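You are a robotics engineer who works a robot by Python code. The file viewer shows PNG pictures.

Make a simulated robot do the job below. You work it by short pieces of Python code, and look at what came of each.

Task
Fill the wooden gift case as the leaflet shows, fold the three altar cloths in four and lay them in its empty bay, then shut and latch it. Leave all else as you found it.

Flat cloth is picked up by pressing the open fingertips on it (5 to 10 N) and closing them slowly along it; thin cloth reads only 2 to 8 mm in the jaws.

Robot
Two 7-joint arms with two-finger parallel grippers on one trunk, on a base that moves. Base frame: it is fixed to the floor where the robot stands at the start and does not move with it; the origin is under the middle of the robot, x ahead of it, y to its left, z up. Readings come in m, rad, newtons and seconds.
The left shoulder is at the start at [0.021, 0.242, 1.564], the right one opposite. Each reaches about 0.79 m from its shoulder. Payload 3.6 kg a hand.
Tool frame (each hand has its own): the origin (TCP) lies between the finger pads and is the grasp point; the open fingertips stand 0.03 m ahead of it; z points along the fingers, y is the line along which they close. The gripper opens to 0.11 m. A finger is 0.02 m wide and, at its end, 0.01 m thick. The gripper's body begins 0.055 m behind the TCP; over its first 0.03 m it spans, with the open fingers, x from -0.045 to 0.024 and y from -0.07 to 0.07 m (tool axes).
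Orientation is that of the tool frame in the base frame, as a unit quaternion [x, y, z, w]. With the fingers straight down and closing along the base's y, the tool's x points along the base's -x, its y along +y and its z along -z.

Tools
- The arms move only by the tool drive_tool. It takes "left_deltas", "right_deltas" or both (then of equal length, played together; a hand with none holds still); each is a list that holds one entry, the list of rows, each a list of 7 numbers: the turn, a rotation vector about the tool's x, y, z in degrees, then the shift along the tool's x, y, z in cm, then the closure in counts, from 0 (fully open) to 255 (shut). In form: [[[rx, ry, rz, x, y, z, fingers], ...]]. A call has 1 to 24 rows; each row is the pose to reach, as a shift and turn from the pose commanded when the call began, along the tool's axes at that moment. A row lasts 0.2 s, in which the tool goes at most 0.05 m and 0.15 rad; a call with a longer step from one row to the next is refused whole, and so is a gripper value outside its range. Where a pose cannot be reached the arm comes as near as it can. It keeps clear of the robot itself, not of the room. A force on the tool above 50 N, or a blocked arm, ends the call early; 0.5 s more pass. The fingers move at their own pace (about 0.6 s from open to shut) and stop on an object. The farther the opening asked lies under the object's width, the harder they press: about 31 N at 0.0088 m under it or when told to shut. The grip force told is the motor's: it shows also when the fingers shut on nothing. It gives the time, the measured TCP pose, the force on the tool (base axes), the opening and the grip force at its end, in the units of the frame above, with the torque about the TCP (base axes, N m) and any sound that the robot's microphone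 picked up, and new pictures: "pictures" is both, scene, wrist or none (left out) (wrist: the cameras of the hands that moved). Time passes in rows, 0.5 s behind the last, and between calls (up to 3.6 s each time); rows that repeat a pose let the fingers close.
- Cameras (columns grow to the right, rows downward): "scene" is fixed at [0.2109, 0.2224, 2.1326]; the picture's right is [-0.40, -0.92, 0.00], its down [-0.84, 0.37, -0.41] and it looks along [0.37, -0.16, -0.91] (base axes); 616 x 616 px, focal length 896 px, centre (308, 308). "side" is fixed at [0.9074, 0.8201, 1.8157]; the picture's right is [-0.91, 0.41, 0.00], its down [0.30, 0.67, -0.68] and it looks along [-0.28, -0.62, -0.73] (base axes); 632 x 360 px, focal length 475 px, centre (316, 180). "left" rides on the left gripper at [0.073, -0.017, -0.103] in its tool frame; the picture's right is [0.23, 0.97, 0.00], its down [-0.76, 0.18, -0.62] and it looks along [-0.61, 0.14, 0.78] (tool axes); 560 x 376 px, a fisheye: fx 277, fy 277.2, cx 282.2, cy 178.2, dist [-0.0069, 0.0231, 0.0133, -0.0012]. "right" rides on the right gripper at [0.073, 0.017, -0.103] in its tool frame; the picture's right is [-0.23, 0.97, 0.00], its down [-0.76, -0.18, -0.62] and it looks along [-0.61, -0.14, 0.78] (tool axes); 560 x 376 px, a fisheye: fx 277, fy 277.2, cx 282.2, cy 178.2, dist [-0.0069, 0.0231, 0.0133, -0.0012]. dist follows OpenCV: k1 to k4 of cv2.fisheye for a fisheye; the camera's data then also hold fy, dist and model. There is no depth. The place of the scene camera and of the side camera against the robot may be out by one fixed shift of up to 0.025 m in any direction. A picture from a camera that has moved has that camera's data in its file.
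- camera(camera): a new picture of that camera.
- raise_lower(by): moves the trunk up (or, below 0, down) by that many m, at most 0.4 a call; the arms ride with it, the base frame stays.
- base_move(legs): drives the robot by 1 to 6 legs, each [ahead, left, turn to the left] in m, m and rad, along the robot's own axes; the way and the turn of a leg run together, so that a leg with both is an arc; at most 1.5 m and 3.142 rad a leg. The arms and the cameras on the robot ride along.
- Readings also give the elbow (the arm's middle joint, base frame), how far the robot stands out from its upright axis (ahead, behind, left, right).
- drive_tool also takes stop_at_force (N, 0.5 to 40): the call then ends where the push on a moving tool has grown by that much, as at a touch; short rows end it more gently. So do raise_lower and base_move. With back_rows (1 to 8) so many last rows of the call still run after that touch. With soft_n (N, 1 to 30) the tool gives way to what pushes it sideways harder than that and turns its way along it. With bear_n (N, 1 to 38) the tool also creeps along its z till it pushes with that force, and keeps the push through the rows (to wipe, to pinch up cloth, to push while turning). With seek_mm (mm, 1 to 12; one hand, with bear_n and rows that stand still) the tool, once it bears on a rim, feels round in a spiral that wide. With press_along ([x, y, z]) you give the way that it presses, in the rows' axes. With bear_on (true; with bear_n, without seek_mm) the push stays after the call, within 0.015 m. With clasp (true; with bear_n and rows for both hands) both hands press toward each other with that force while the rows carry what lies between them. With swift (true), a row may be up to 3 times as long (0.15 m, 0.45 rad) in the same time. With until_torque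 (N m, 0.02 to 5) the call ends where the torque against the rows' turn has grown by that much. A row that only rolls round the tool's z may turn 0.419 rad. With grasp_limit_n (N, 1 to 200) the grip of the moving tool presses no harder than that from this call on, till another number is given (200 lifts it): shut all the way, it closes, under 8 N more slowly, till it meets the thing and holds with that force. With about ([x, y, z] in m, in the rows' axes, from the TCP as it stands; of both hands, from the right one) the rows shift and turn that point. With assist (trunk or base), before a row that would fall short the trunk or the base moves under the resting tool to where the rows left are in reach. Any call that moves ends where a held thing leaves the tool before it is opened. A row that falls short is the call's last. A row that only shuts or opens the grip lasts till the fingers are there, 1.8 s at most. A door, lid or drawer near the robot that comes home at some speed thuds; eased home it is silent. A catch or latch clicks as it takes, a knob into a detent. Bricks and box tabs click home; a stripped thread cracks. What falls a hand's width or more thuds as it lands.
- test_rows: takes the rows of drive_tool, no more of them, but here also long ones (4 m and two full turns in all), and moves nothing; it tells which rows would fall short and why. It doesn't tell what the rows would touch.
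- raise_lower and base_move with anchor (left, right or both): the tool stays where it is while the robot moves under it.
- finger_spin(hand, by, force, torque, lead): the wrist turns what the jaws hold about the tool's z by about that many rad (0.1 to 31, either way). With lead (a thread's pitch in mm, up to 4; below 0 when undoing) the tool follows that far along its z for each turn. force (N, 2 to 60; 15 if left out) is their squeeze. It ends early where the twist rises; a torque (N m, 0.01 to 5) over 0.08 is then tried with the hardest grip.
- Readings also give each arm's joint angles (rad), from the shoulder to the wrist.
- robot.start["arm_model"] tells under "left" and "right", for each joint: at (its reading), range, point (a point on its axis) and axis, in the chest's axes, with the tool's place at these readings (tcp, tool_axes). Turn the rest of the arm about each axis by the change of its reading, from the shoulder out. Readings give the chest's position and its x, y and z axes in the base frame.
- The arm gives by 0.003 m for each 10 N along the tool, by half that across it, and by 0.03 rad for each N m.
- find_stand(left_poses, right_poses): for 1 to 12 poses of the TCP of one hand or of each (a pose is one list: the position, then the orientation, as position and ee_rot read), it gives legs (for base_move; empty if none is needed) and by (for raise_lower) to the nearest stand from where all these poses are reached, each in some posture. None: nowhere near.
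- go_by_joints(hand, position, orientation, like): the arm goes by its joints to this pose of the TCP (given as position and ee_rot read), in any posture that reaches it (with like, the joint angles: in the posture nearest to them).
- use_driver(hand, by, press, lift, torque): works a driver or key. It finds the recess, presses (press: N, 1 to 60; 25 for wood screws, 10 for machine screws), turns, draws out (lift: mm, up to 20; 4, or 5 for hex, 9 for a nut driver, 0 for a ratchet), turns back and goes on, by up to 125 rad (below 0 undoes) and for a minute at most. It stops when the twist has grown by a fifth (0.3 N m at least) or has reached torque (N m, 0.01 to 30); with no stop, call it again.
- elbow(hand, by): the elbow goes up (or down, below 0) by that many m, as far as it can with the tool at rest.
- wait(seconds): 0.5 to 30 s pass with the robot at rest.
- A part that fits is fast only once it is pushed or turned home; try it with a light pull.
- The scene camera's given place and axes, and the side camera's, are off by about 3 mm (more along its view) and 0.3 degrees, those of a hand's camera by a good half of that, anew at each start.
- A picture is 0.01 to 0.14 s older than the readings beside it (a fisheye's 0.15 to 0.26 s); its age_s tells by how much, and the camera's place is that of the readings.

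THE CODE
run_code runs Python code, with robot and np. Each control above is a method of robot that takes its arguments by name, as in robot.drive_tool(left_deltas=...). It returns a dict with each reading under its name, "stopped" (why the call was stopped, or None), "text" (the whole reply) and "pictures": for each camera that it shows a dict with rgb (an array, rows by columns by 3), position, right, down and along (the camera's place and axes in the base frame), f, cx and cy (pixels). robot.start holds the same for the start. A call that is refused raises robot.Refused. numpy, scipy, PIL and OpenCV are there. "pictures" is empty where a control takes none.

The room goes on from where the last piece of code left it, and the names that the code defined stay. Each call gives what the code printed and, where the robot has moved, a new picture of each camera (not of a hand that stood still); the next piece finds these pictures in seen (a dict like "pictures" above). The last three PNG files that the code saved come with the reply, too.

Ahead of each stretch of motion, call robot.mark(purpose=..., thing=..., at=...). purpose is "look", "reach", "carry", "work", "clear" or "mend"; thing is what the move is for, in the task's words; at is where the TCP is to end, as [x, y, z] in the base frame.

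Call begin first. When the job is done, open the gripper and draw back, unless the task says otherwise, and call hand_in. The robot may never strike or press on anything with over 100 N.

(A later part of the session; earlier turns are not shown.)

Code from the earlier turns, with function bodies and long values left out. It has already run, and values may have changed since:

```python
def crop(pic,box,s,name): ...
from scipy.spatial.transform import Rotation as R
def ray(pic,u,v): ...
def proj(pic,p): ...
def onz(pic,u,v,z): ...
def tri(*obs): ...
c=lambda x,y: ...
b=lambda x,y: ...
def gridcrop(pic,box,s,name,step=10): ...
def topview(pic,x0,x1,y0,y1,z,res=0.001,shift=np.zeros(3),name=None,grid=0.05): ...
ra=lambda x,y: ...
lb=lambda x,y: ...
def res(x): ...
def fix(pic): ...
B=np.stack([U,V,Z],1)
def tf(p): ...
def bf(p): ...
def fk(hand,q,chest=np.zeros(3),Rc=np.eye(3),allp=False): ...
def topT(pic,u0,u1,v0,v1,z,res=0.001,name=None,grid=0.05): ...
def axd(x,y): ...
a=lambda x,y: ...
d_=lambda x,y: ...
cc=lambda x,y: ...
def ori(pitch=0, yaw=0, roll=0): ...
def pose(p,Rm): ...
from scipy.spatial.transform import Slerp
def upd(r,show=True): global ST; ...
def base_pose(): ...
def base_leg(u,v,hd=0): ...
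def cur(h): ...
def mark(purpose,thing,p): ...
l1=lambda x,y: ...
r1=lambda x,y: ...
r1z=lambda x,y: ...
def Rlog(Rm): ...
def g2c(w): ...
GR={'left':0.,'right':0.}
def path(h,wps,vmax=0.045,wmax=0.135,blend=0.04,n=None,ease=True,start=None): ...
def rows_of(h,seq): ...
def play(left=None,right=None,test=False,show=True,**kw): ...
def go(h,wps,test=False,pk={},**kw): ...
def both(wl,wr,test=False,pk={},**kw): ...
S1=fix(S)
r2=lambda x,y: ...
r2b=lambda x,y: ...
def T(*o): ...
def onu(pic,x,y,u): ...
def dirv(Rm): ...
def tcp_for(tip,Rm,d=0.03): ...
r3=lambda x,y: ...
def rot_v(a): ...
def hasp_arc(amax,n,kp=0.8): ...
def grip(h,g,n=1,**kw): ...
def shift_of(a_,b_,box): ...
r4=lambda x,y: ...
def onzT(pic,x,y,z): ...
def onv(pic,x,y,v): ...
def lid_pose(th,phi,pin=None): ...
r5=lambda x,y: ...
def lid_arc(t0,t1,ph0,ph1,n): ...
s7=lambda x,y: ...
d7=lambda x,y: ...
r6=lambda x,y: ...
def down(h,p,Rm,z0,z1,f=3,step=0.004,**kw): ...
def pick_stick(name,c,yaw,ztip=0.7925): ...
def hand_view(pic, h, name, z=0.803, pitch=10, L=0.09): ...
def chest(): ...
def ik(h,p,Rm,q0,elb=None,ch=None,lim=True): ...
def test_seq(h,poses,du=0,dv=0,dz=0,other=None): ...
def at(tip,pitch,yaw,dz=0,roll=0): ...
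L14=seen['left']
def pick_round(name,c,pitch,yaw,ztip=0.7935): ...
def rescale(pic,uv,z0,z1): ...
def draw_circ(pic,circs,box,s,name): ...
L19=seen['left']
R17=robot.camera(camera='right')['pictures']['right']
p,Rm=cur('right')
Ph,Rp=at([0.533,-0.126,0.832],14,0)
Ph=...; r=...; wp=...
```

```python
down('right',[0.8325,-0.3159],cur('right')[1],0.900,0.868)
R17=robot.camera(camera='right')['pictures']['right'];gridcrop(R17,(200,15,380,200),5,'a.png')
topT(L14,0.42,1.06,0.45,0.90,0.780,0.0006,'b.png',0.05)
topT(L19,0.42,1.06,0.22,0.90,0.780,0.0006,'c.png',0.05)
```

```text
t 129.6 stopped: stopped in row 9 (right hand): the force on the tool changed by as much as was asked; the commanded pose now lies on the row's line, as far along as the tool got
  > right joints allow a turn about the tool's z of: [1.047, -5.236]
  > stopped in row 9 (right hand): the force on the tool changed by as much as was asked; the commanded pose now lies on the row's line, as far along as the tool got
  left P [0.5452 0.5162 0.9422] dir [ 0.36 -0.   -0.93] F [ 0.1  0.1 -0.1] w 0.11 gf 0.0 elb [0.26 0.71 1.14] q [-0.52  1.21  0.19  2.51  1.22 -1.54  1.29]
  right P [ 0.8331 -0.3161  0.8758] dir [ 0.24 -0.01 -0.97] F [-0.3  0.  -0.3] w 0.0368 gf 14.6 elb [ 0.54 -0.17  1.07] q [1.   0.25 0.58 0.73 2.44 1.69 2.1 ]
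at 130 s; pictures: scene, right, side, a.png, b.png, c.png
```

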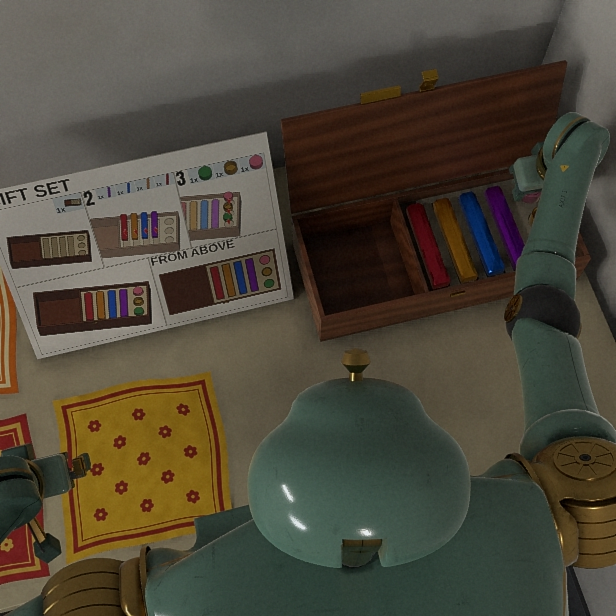

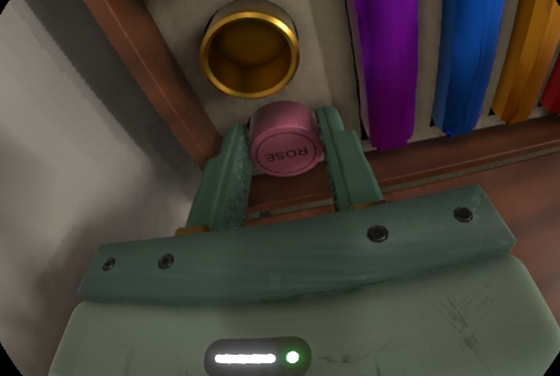

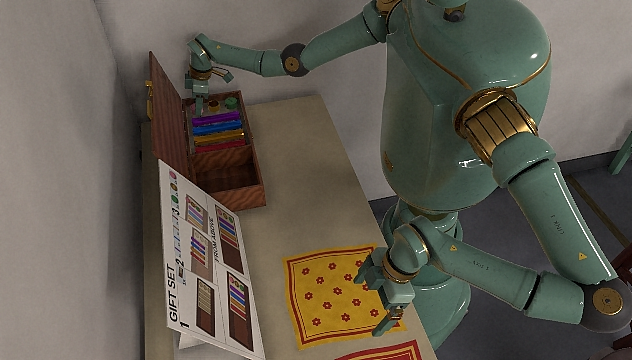

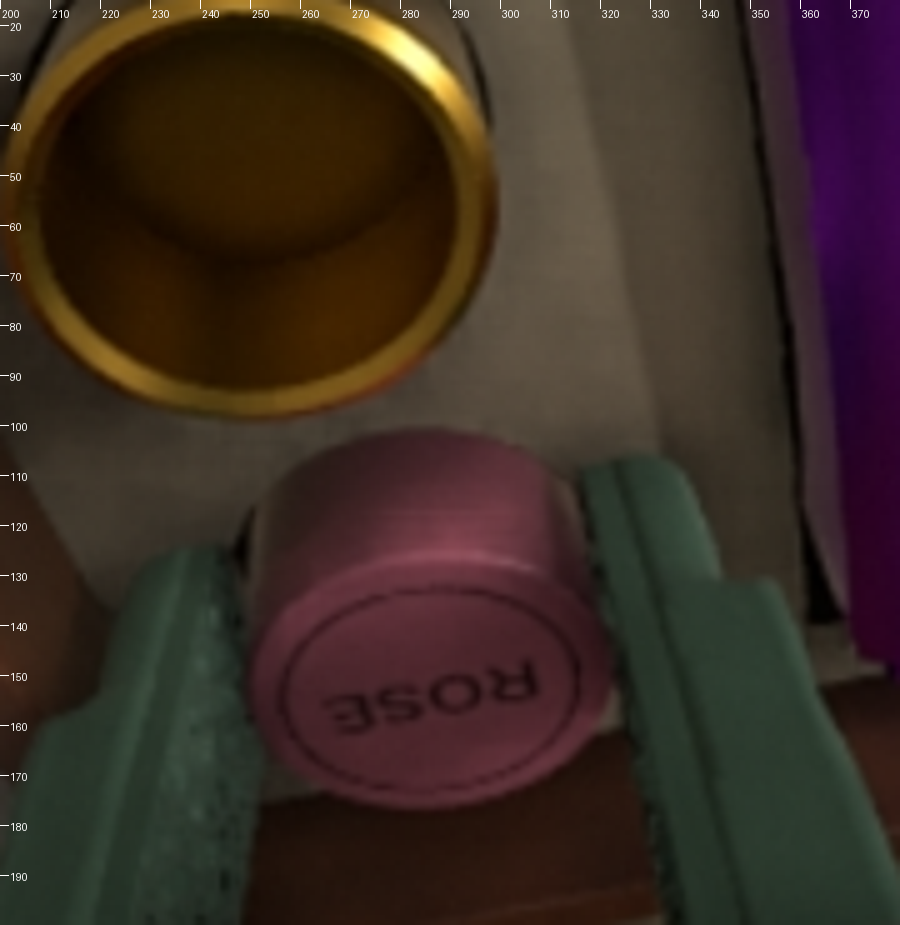

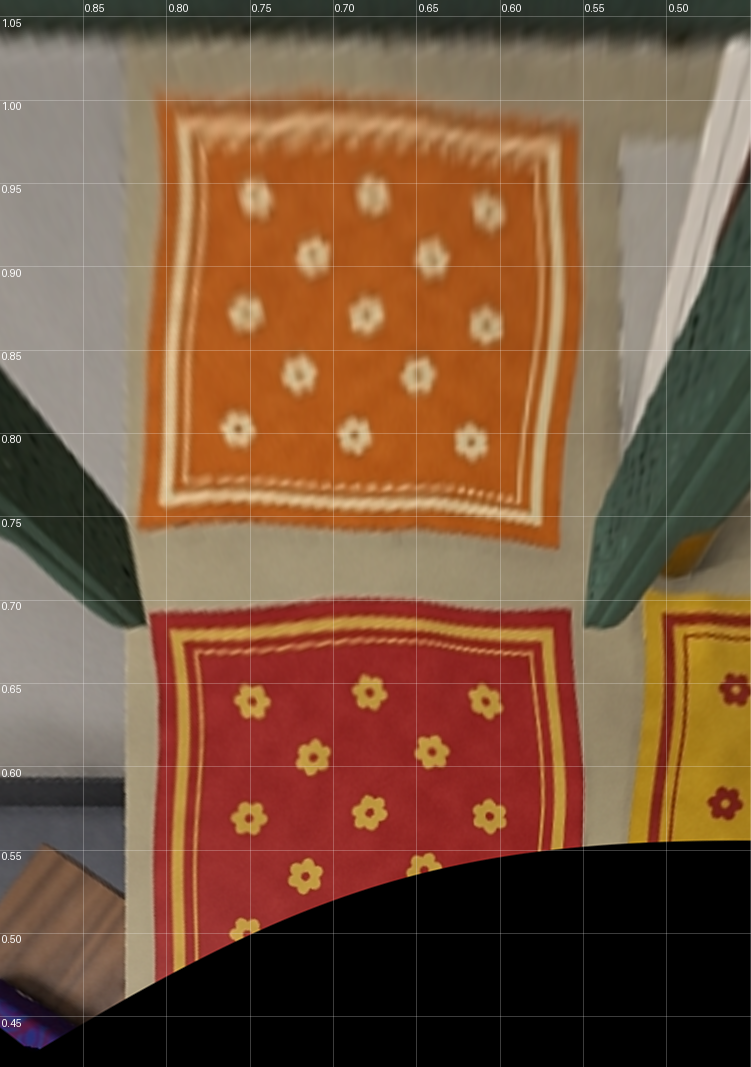

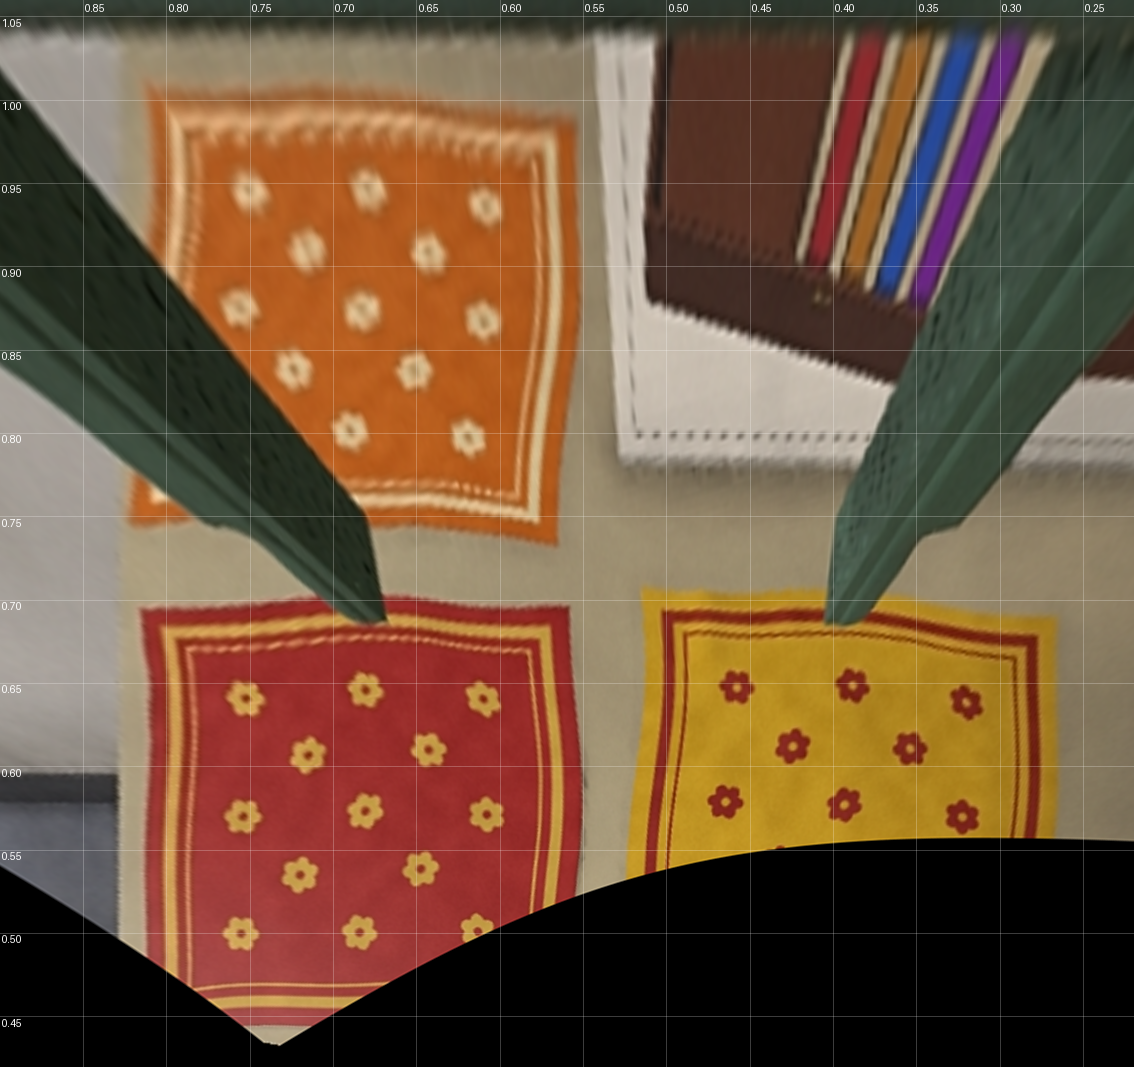

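```python
def test2(L,Rr,u,v,dz=0,first=True):
    bu,bv,_=base_pose();off=np.array([u-bu,v-bv,dz]);a={}
    for h,poses in(('left',L),('right',Rr)):
        sq=[(np.array(p,float)-off,Rm,GR[h]) for p,Rm in poses]
        if first:
            p,Rm=cur(h);sq=[(p+[0,0,0.06 if h=='right' else 0],Rm,GR[h])]+sq
        a[h+'_deltas']=[rows_of(h,sq)]
    return robot.test_rows(**a)['text']
zt=0.781;v0=0.397
def hang(u,pt,yw,dv):
    return [at([u,v0,zt],pt,yw,.05),at([u,v0,zt],pt,yw),at([u,v0,zt],pt,yw,.13),at([u,v0+dv*0.3,zt],pt,yw,.10),at([u,v0+dv,zt],pt,yw,.01)]
for bu in(0.16,0.19):
  for bv,dv in((0.33,-0.14),(0.40,-0.14),(0.46,0.14)):
    print(bu,bv,dv)
    print('   far=R',test2(hang(0.463,0,0,dv),hang(0.68,0,0,dv),bu,bv)[:330])
    print('   far=L',test2(hang(0.68,0,0,dv),hang(0.463,0,0,dv),bu,bv)[:330])
```

```text
0.16 0.33 -0.14
   far=R left hand would fall short: row 6 (row 6: the arm would meet the other arm; short by 0.017 m and 0.0 rad; another posture of the arm reaches the last pose; with assist the robot looks for a place from which the rows are in reach)
right hand would fall short: row 2, 3, 4 (row 2: the arm would meet the robot's body; short by 0.059
   far=L right hand would fall short: row 2, 3, 4, 5 (row 2: the arm would meet the robot's body; short by 0.037 m and 0.017 rad; another posture of the arm reaches the last pose; with assist the robot looks for a place from which the rows are in reach)
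0.16 0.4 -0.14
   far=R left hand would fall short: row 2, 3, 5, 6 (row 2: joint 4 at its end (1 is at the shoulder); short by 0.344 m and 0.349 rad; another posture of the arm reaches the last pose; with assist the robot looks for a place from which the rows are in reach)
   far=L left hand would fall short: row 6 (row 6: joint 2 at its end (1 is at the shoulder); short by 0.064 m and 0.0 rad; the last pose is in reach with the trunk moved by -0.2 m; with assist the robot looks for a place from which the rows are in reach)
right hand would fall short: row 4, 5 (row 4: joint 6, 7 at its end (1 is at the sh
0.16 0.46 0.14
   far=R left hand would fall short: row 2, 3 (row 2: joint 4 at its end (1 is at the shoulder); short by 0.405 m and 0.367 rad; another posture of the arm reaches the last pose; with assist the robot looks for a place from which the rows are in reach)
right hand would fall short: row 3, 6 (row 3: the arm would meet the other arm; short 
   far=L right hand would fall short: row 4, 5, 6 (row 4: joint 6, 7 at its end (1 is at the shoulder); short by 0.056 m and 0.0 rad; another posture of the arm reaches the last pose; with assist the robot looks for a place from which the rows are in reach)
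0.19 0.33 -0.14
   far=R left hand would fall short: row 2, 4, 5, 6 (row 2: joint 4 at its end (1 is at the shoulder); short by 0.28 m and 0.349 rad; another posture of the arm reaches the last pose; with assist the robot looks for a place from which the rows are in reach)
right hand would fall short: row 2, 3, 4 (row 2: the arm would meet the robot's b
   far=L right hand would fall short: row 2, 3, 4, 5, 6 (row 2: the arm would meet the robot's body; short by 0.033 m and 0.017 rad; another posture of the arm reaches the last pose; with assist the robot looks for a place from which the rows are in reach)
0.19 0.4 -0.14
   far=R left hand would fall short: row 2, 4, 5 (row 2: joint 4 at its end (1 is at the shoulder); short by 0.349 m and 0.349 rad; another posture of the arm reaches the last pose; with assist the robot looks for a place from which the rows are in reach)
right hand would fall short: row 2 (row 2: the arm would meet the robot's body; sho
   far=L left hand would fall short: row 6 (row 6: joint 2 at its end (1 is at the shoulder); short by 0.033 m and 0.0 rad; the last pose is in reach with the trunk moved by -0.15 m; with assist the robot looks for a place from which the rows are in reach)
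right hand would fall short: row 4, 5, 6 (row 4: joint 6, 7 at its end (1 is at th
0.19 0.46 0.14
   far=R left hand would fall short: row 2 (row 2: joint 4 at its end (1 is at the shoulder); short by 0.406 m and 0.367 rad; another posture of the arm reaches the last pose; with assist the robot looks for a place from which the rows are in reach)
right hand would fall short: row 6 (row 6: the arm would meet the robot's body; short by 
   far=L right hand would fall short: row 4, 5, 6 (row 4: joint 6, 7 at its end (1 is at the shoulder); short by 0.067 m and 0.0 rad; another posture of the arm reaches the last pose; with assist the robot looks for a place from which the rows are in reach)
at 130 s; pictures: scene, side
```

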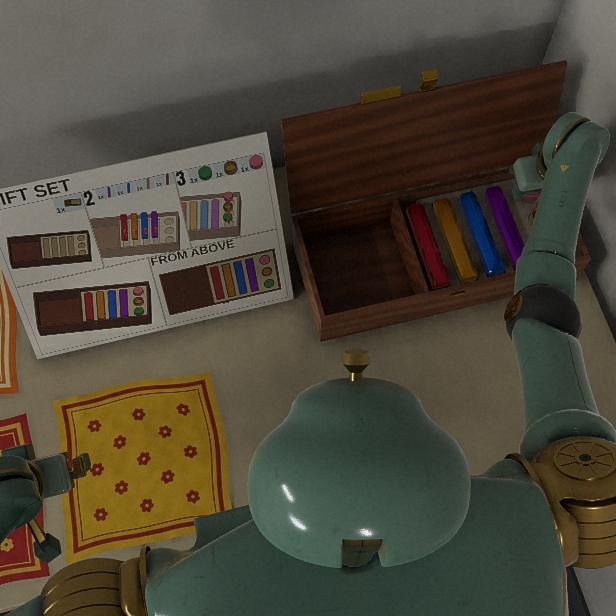

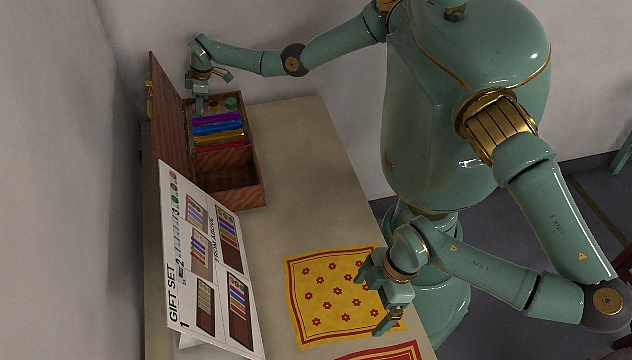

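```python
def hang2(v,yw,u0=0.572):
    return [at([u0,v,zt],0,yw,.06),at([u0,v,zt],0,yw),at([u0-0.03,v,zt],0,yw,.125),at([u0+0.02,v,zt],0,yw,.105),at([u0+0.13,v,zt],0,yw,.005)]
for bu in(0.19,0.215,0.235):
    print(bu,test2(hang2(0.503,-90),hang2(0.288,90),bu,0.395)[:700])
topT(S1,0.42,0.74,0.24,0.58,0.781,0.0004,'a.png',0.02)
```

```text
0.19 every row is in reach
0.215 every row is in reach
0.235 every row is in reach
at 130 s; pictures: scene, side, a.png
```

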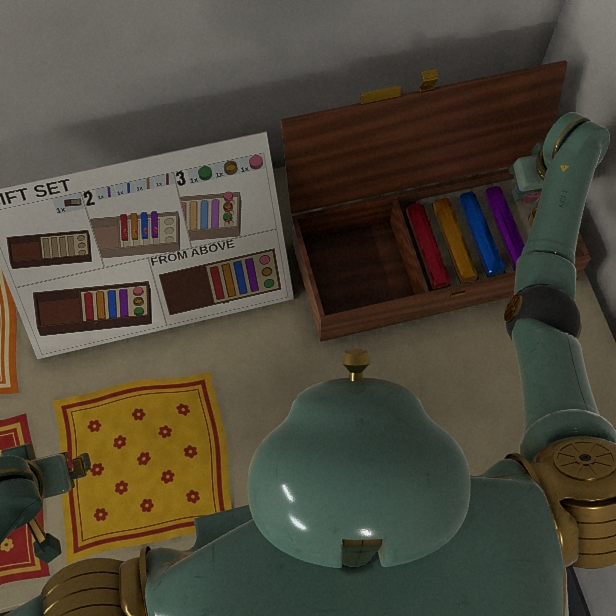

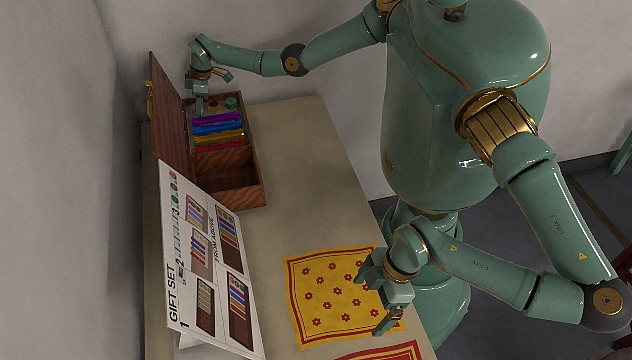

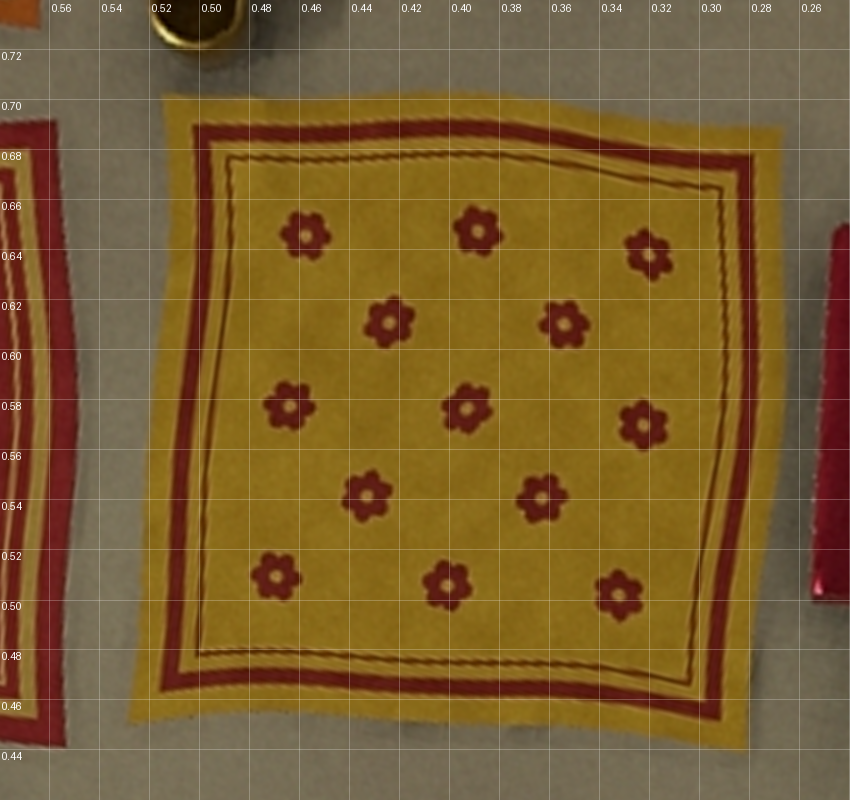

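```python
p,Rm=cur('right');bu,bv,_=base_pose();off=np.array([0.215-bu,0.395-bv,0])
PR,RR=at([0.566,0.287,0.845],0,87.3);PL,RL=at([0.576,0.500,0.845],0,-92.7)
wr=[(p+[-0.005,0,0.06],Rm,g2c(0.0415)),(*at([0.68,-0.12,0.91],8,35),g2c(0.04)),(PR-off,RR,g2c(0.04))]
wl=[(*at([0.58,0.40,0.89],10,-45),g2c(0.07)),(PL-off,RL,g2c(0.04))]
r=both(wl,wr,test=True)
if 'every row' in r['text']:
    mark('clear','pink jar',p+[0,0,0.055])
    grip('right',g2c(0.0415))
    mark('reach','yellow altar cloth',PR)
    both(wl,wr,pk=dict(blend=0.03),grasp_limit_n=200)
    upd(robot.base_move(legs=[base_leg(0.215,0.398)]));print(base_pose())
    Ra=robot.camera(camera='right')['pictures']['right'];La=robot.camera(camera='left')['pictures']['left']
    topT(Ra,0.42,0.74,0.22,0.58,0.781,0.0004,'a.png',0.02);topT(La,0.42,0.74,0.22,0.58,0.781,0.0004,'b.png',0.02)
```

```text
every row is in reach
t 130.2 stopped: None
  > right joints allow a turn about the tool's z of: [1.047, -5.236]
  left P [0.5452 0.5162 0.9422] dir [ 0.36 -0.   -0.93] F [0.  0.3 0.1] w 0.11 gf 0.1 elb [0.26 0.71 1.14] q [-0.52  1.21  0.19  2.51  1.22 -1.54  1.29]
  right P [ 0.8326 -0.3158  0.8751] dir [ 0.24 -0.01 -0.97] F [-0.3 -0.1 -0.3] w 0.0416 gf 0.0 elb [ 0.54 -0.16  1.07] q [1.   0.24 0.58 0.74 2.44 1.69 2.1 ]
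t 133.8 stopped: None
  > left joints allow a turn about the tool's z of: [3.491, -2.618]
  > right joints allow a turn about the tool's z of: [1.745, -4.712]
  left P [0.5962 0.2772 0.8747] dir [ 0. -0. -1.] F [-0.4  0.  -0.1] w 0.0408 gf 0.2 elb [0.46 0.53 1.  ] q [ 0.66  0.46 -1.    2.    1.63 -2.37  0.42]
  right P [0.5868 0.0635 0.8765] dir [-0.  0. -1.] F [-0.3  0.  -0.2] w 0.0416 gf 0.1 elb [ 0.41 -0.14  0.96] q [ 0.44  0.28 -0.75  2.02  2.42  2.77  1.32]
t 136.1 stopped: None
  left P [0.5762 0.5081 0.8752] dir [ 0. -0. -1.] F [ 0.1  0.  -0.1] w 0.0408 gf 0.0 elb [0.44 0.76 1.  ] q [ 0.66  0.46 -1.    2.    1.63 -2.37  0.42]
  right P [0.567  0.2941 0.8767] dir [-0.  0. -1.] F [-0.2 -0.  -0.8] w 0.0416 gf 0.1 elb [0.39 0.09 0.96] q [ 0.44  0.29 -0.75  2.02  2.42  2.77  1.32]
(np.float64(0.21537471328307098), np.float64(0.4008993550484148), np.float64(-0.04109939917166515))
at 136 s; pictures: scene, right, left, side, a.png, b.png
```

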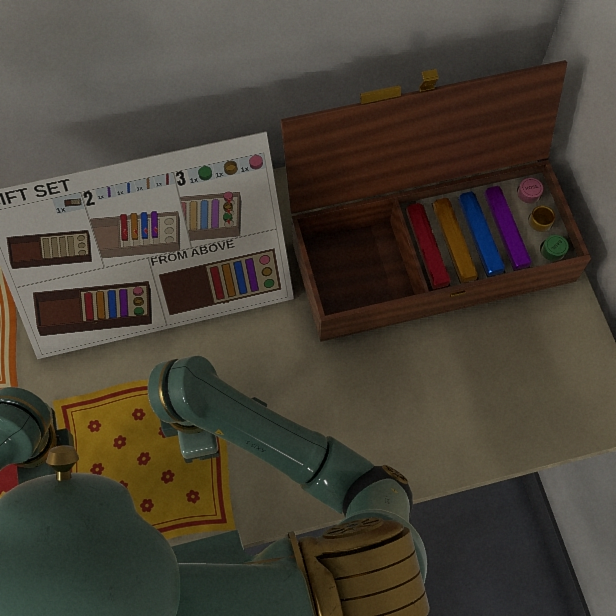

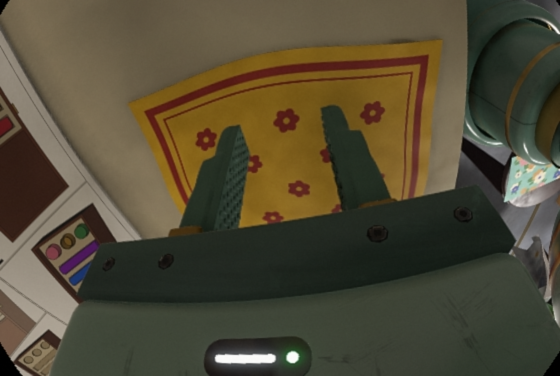

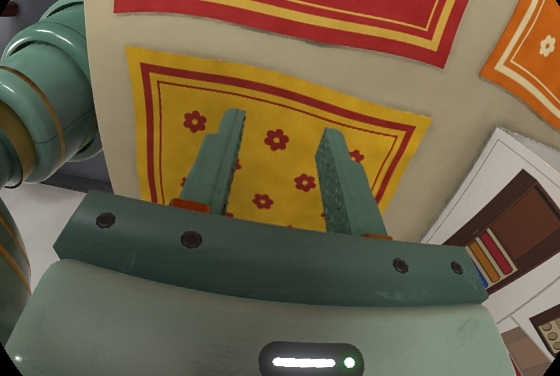

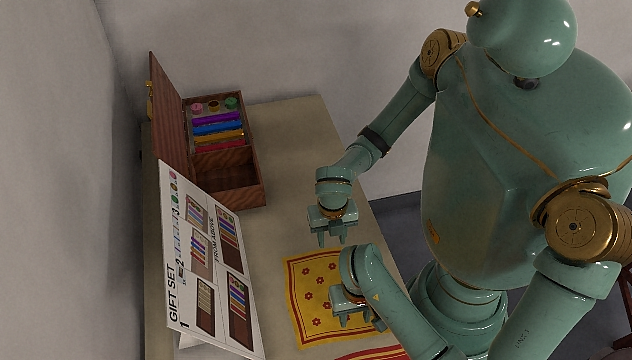

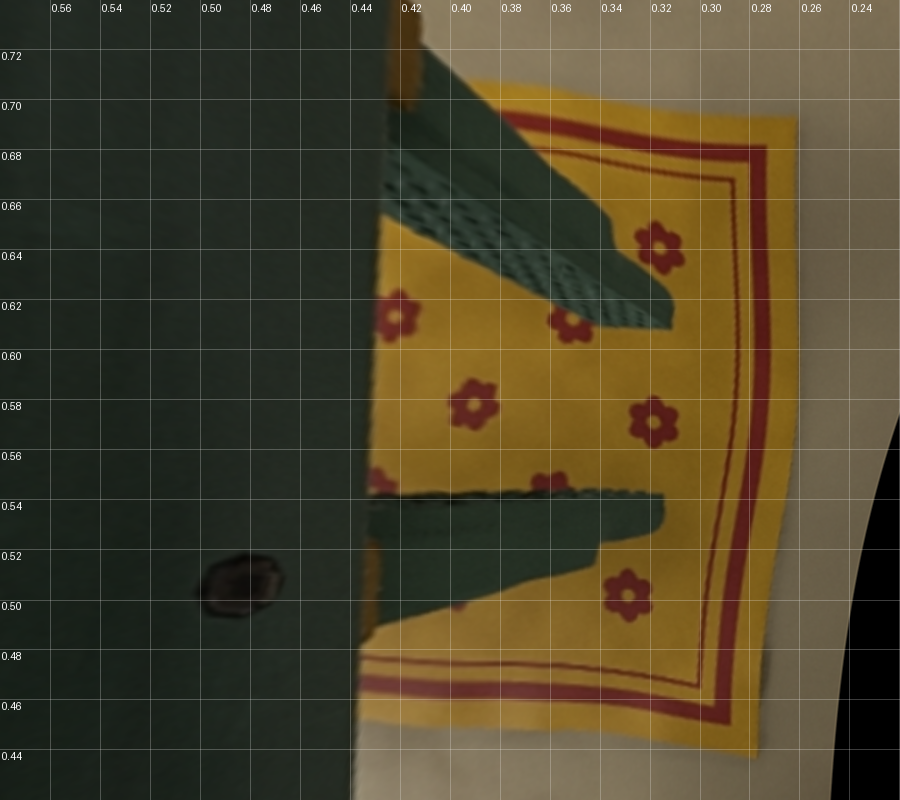

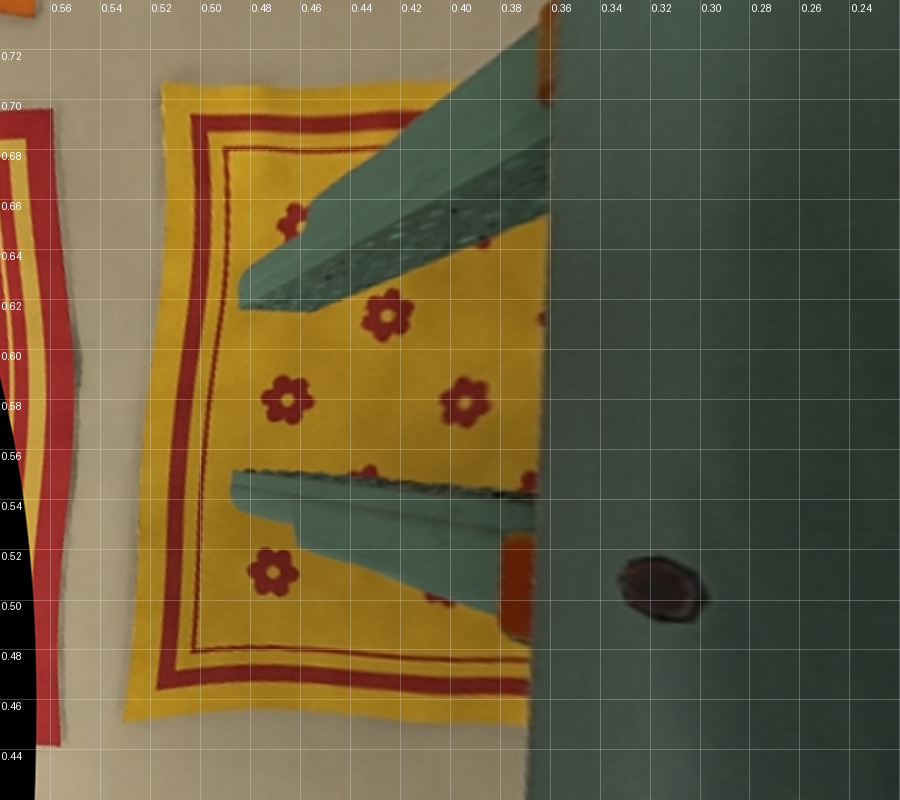

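```python
def pinch(hands,n=8,force=7,pre=3,**kw):
    a={}
    for h in hands:
        gs=[GR[h]]*pre+list(np.linspace(GR[h],255,n+1)[1:])+[255]
        a[h+'_deltas']=[[[0,0,0,0,0,0,float(g)] for g in gs]]
    r=upd(robot.drive_tool(**a,bear_n=force,**kw))
    for h in hands:GR[h]=255
    return r
PR,RR=at([0.567,0.283,0.789],0,87.3);PL,RL=at([0.5795,0.501,0.789],0,-92.7)
mark('reach','yellow altar cloth',PR)
both([(PL+[0,0,0.015],RL),(PL,RL)],[(PR+[0,0,0.015],RR),(PR,RR)],pk=dict(vmax=0.025))
mark('work','yellow altar cloth',PR-[0,0,0.007])
pinch(['left','right'])
```

```text
t 137.4 stopped: None
  > left joints allow a turn about the tool's z of: [3.142, -3.142]
  > right joints allow a turn about the tool's z of: [1.047, -4.712]
  left P [0.5792 0.5007 0.8192] dir [-0. -0. -1.] F [-0.1  0.3 -0.1] w 0.0408 gf 0.1 elb [0.42 0.74 0.98] q [ 0.56  0.4  -0.99  1.85  1.38 -2.18  0.18]
  right P [0.5665 0.2826 0.8181] dir [-0.  0. -1.] F [0.  0.  0.2] w 0.0416 gf 0.1 elb [0.34 0.12 0.94] q [ 0.24  0.18 -0.58  1.91  2.42  2.48  1.3 ]
t 146.7 stopped: None
  > left joints allow a turn about the tool's z of: [3.142, -3.316]
  > right joints allow a turn about the tool's z of: [0.873, -4.712]
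  left P [0.5793 0.5    0.8109] dir [ 0. -0. -1.] F [-0.3  1.   9. ] w 0.0024 gf 31.0 elb [0.42 0.74 0.98] q [ 0.56  0.4  -1.    1.82  1.34 -2.13  0.14]
  right P [0.5672 0.2827 0.8135] dir [ 0. -0. -1.] F [-1.8  0.3  7.5] w 0.0024 gf 31.2 elb [0.34 0.12 0.94] q [ 0.23  0.16 -0.57  1.89  2.41  2.45  1.3 ]
at 147 s; pictures: scene, right, left, side
```

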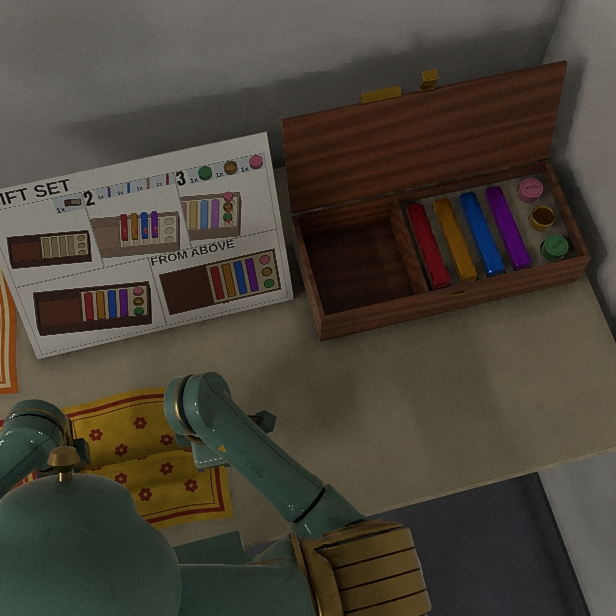

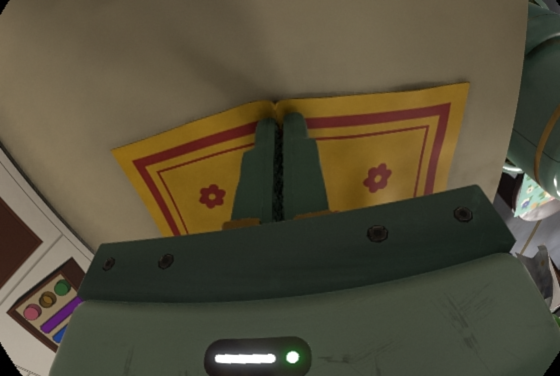

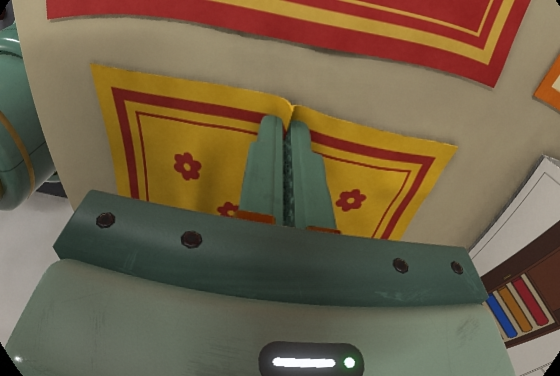

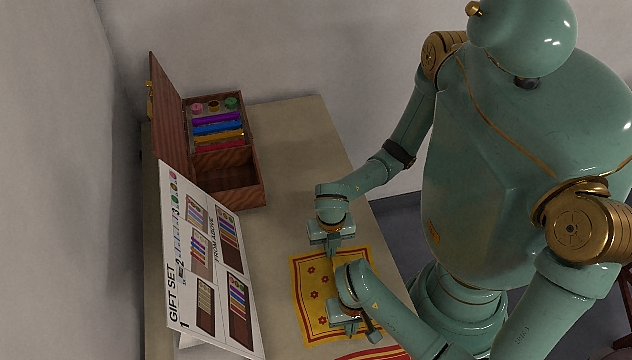

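```python
pl,Rl=cur('left');pr,Rr=cur('right');ZL=pl[2];ZR=pr[2]
d=np.array([-0.035,0,0.13])
mark('work','yellow altar cloth',pr+d)
both([(pl+[0,0,0.04],Rl),(pl+d,Rl)],[(pr+[0,0,0.04],Rr),(pr+d,Rr)],pk=dict(vmax=0.018))
def snap(cam): 
    p=robot.camera(camera=cam)['pictures'][cam];return fix(p) if cam in('scene','side') else p
Dn=snap('side');gridcrop(Dn,(270,160,450,360),5,'a.png')
```

```text
t 148.9 stopped: None
  > left joints allow a turn about the tool's z of: [3.84, -2.269]
  > right joints allow a turn about the tool's z of: [1.222, -4.712]
  left P [0.5445 0.4999 0.9378] dir [-0.  0. -1.] F [-0.1 -1.8 -0.3] w 0.0024 gf 30.9 elb [0.48 0.77 1.05] q [ 0.89  0.52 -1.16  2.2   1.94 -2.46  0.77]
  right P [0.5312 0.2822 0.9404] dir [-0.  0. -1.] F [-0.2  2.6 -0.4] w 0.0024 gf 31.0 elb [0.44 0.03 1.01] q [ 0.68  0.48 -0.95  2.27  2.7   2.88  1.62]
at 149 s; pictures: scene, right, left, side, a.png
```

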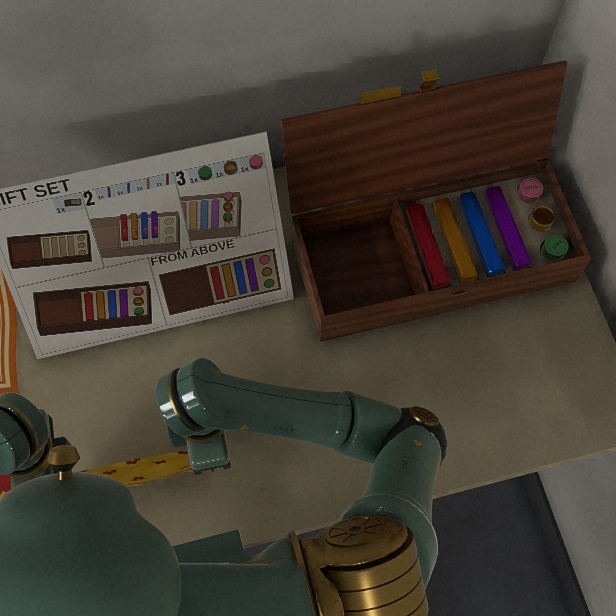

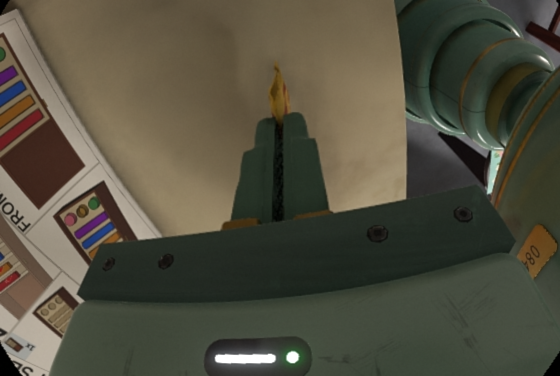

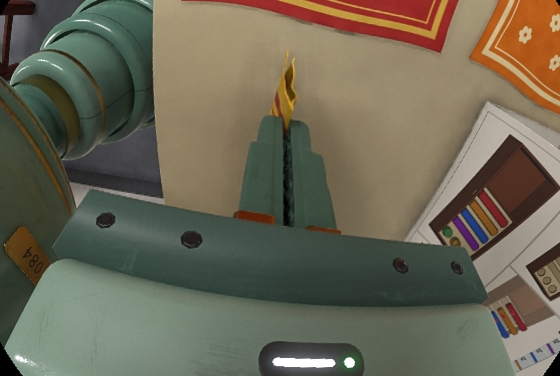

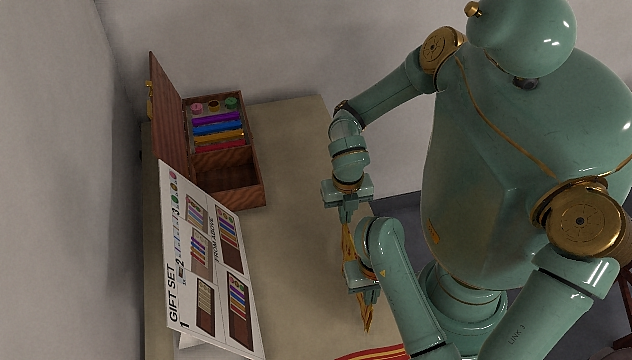

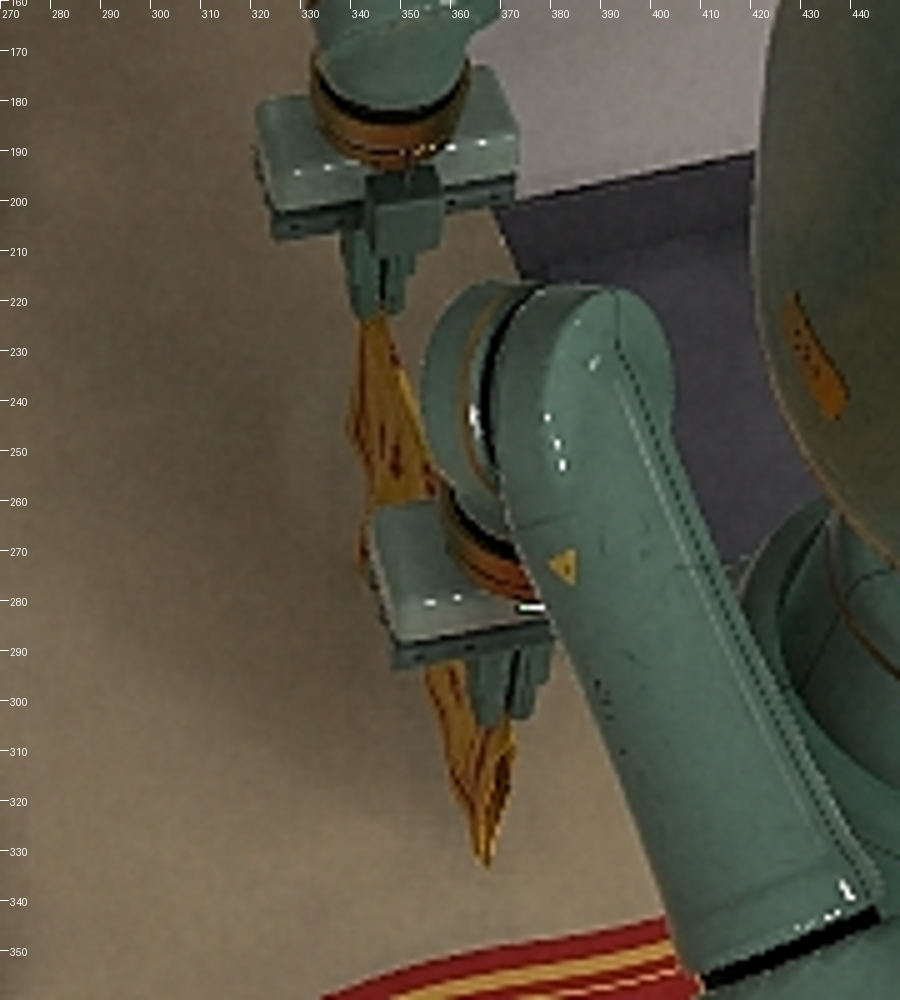

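```python
def pair(mid,psi,half,lean,z,tilt=0):
    """fingertip poses of both hands; psi: turn of the pair from side by side (deg, + puts the right hand far); lean: wrists apart; tilt: tips lead forward"""
    e=np.array([-np.sin(np.radians(psi)),np.cos(np.radians(psi)),0]);m=np.array([mid[0],mid[1],z])
    Tl=B@R.from_rotvec(-np.radians(tilt)*e).as_matrix()@B.T
    Rl=Tl@ori(lean,psi-90);Rr=Tl@ori(lean,psi+90)
    return (tcp_for(m+half*e,Rl),Rl),(tcp_for(m-half*e,Rr),Rr)
def testp(seq,u=None,v=None,dz=0):
    bu,bv,_=base_pose()
    return test2([s[0] for s in seq],[s[1] for s in seq],u or bu,v or bv,dz,first=False)
for psi1 in(0,-20,-35,20):
  for C in([0.61,0.39],[0.61,0.33],[0.61,0.45]):
    C=np.array(C);f=np.array([np.cos(np.radians(psi1)),np.sin(np.radians(psi1))]);psi2=psi1+90 if psi1<=0 else psi1-90
    seq=[pair(C-0.085*f,psi1,0.109,0,0.895),pair(C+0.055*f,psi1,0.109,0,0.79),pair(C+0.055*f,psi1,0.109,0,0.84),
         pair(C,(psi1+psi2)/2,0.08,8,0.85),pair(C,psi2,0.043,15,0.83),pair(C,psi2,0.043,15,0.783),pair(C,psi2,0.043,15,0.90),pair(C,psi2/2,0.043,15,0.93),pair(C,0,0.043,15,0.97)]
    t=testp(seq);print(psi1,C,' | '.join(l[:135] for l in t.split('\n')))
```

```text
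0 [0.61 0.39] every row is in reach
0 [0.61 0.33] every row is in reach
0 [0.61 0.45] every row is in reach
-20 [0.61 0.39] every row is in reach
-20 [0.61 0.33] every row is in reach
-20 [0.61 0.45] every row is in reach
-35 [0.61 0.39] every row is in reach
-35 [0.61 0.33] every row is in reach
-35 [0.61 0.45] every row is in reach
20 [0.61 0.39] right hand would fall short: row 5 (row 5: the arm would meet the robot's body; short by 0.011 m and 0.14 rad; another posture of the a
20 [0.61 0.33] right hand would fall short: row 5 (row 5: the arm would meet the robot's body; short by 0.005 m and 0.052 rad; another posture of the 
20 [0.61 0.45] right hand would fall short: row 5 (row 5: the arm would meet the robot's body; short by 0.016 m and 0.209 rad; another posture of the
at 150 s; pictures: scene, side
```

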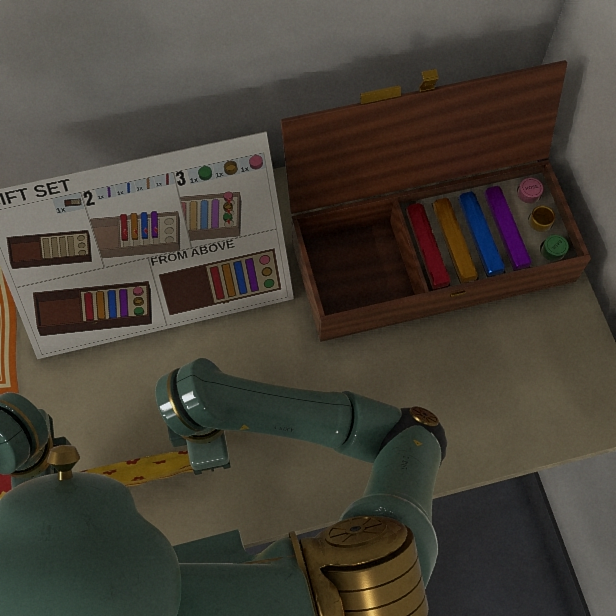

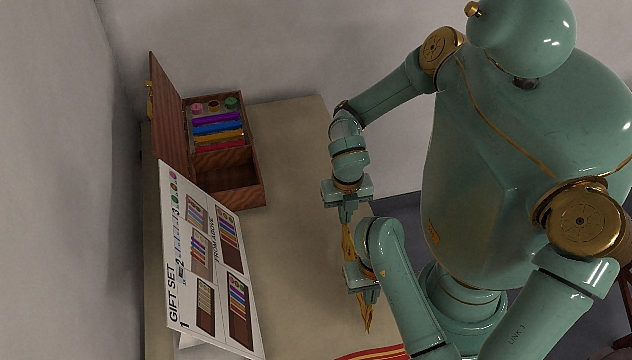

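```python
def tip(h):
    p,Rm=cur(h);return p+0.03*dirv(Rm)
def pair_now():
    a_,b_=tip('left'),tip('right');d=a_-b_
    return (a_+b_)/2,np.degrees(np.arctan2(-d[0],d[1])),np.linalg.norm(d[:2])/2,d[2]
def run_pair(seq,gs=None,test=False,pk={},dzlr=0.0,**kw):
    gs=gs or [None]*len(seq)
    wl=[(s[0][0]+[0,0,dzlr/2],s[0][1],g) for s,g in zip(seq,gs)];wr=[(s[1][0]-[0,0,dzlr/2],s[1][1],g) for s,g in zip(seq,gs)]
    # common timing for both hands
    K=[(cur('left'),cur('right'))]+[((a_[0],a_[1]),(b_[0],b_[1])) for a_,b_ in zip(wl,wr)]
    vmax=pk.get('vmax',0.04);wmax=pk.get('wmax',0.13);bl=pk.get('blend',1.0)
    s=[0]
    for A_,B_ in zip(K,K[1:]):
        s.append(s[-1]+max(1e-3,*[max(np.linalg.norm(B_[i][0]-A_[i][0])/vmax,np.linalg.norm(Rlog(A_[i][1].T@B_[i][1]))/wmax) for i in(0,1)]))
    s=np.array(s);N=max(1,int(np.ceil(s[-1]+1.3)));wt=np.ones(N)
    if N>=3:wt[0]=.55;wt[-1]=.35;wt[-2]=min(wt[-2],.8)
    ts=np.minimum(np.cumsum(wt)/wt.sum()*s[-1],s[-1]);out={}
    for i,h in enumerate(('left','right')):
        Pk=np.array([k[i][0] for k in K]);sl=Slerp(s,R.from_matrix([k[i][1] for k in K]));G_=[GR[h]]
        for g in gs:G_.append(G_[-1] if g is None else g)
        lin=lambda t:np.array([np.interp(t,s,Pk[:,j]) for j in range(3)])
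        def pos(t):
            for j in range(1,len(s)-1):
                w=min(bl,(s[j]-s[j-1])/2,(s[j+1]-s[j])/2)
                if abs(t-s[j])<w:
                    x=(t-s[j]+w)/(2*w);return (1-x)**2*lin(s[j]-w)+2*x*(1-x)*Pk[j]+x*x*lin(s[j]+w)
            return lin(t)
        out[h]=[(pos(t),sl(t).as_matrix(),float(np.interp(t,s,G_))) for t in ts]
    if N>24: raise ValueError('rows %d'%N)
    return play(out['left'],out['right'],test=test,**kw)
m,psi,half,dzlr=pair_now();print(m,psi,half,dzlr)
half-=0.001
seq=[pair([0.545,m[1]],-2,half,0,0.886),pair([0.575,m[1]],-1,half,0,0.868,-2),pair([0.635,m[1]],0,half,0,0.820,-12),pair([0.678,m[1]],0,half,0,0.793,-20)]
r=run_pair(seq,test=True,pk=dict(vmax=0.014),dzlr=dzlr)
if 'every row' in r['text']:
    mark('work','yellow altar cloth',seq[-1][1][0])
    run_pair(seq,pk=dict(vmax=0.014),dzlr=dzlr)
    gridcrop(snap('side'),(250,160,430,360),5,'a.png')
```

```text
[0.5378 0.3912 0.9091] -3.4892134291795633 0.10902693150231818 -0.0025999998855029682
every row is in reach
t 153.9 stopped: None
  > left joints allow a turn about the tool's z of: [2.793, -3.142]
  > right joints allow a turn about the tool's z of: [2.269, -4.189]
  left P [0.6886 0.4996 0.8199] dir [-0.34 -0.01 -0.94] F [ 0.2  0.1 -0.5] w 0.0024 gf 31.0 elb [0.51 0.65 1.03] q [ 0.89  0.1  -0.86  0.99  1.66 -2.28 -0.11]
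  right P [0.6891 0.2824 0.8231] dir [-0.34 -0.   -0.94] F [-0.4  0.1  0. ] w 0.0024 gf 30.9 elb [0.49 0.17 1.01] q [ 0.77 -0.01 -0.48  1.03  2.55  2.54  1.01]
at 154 s; pictures: scene, right, left, side, a.png
```

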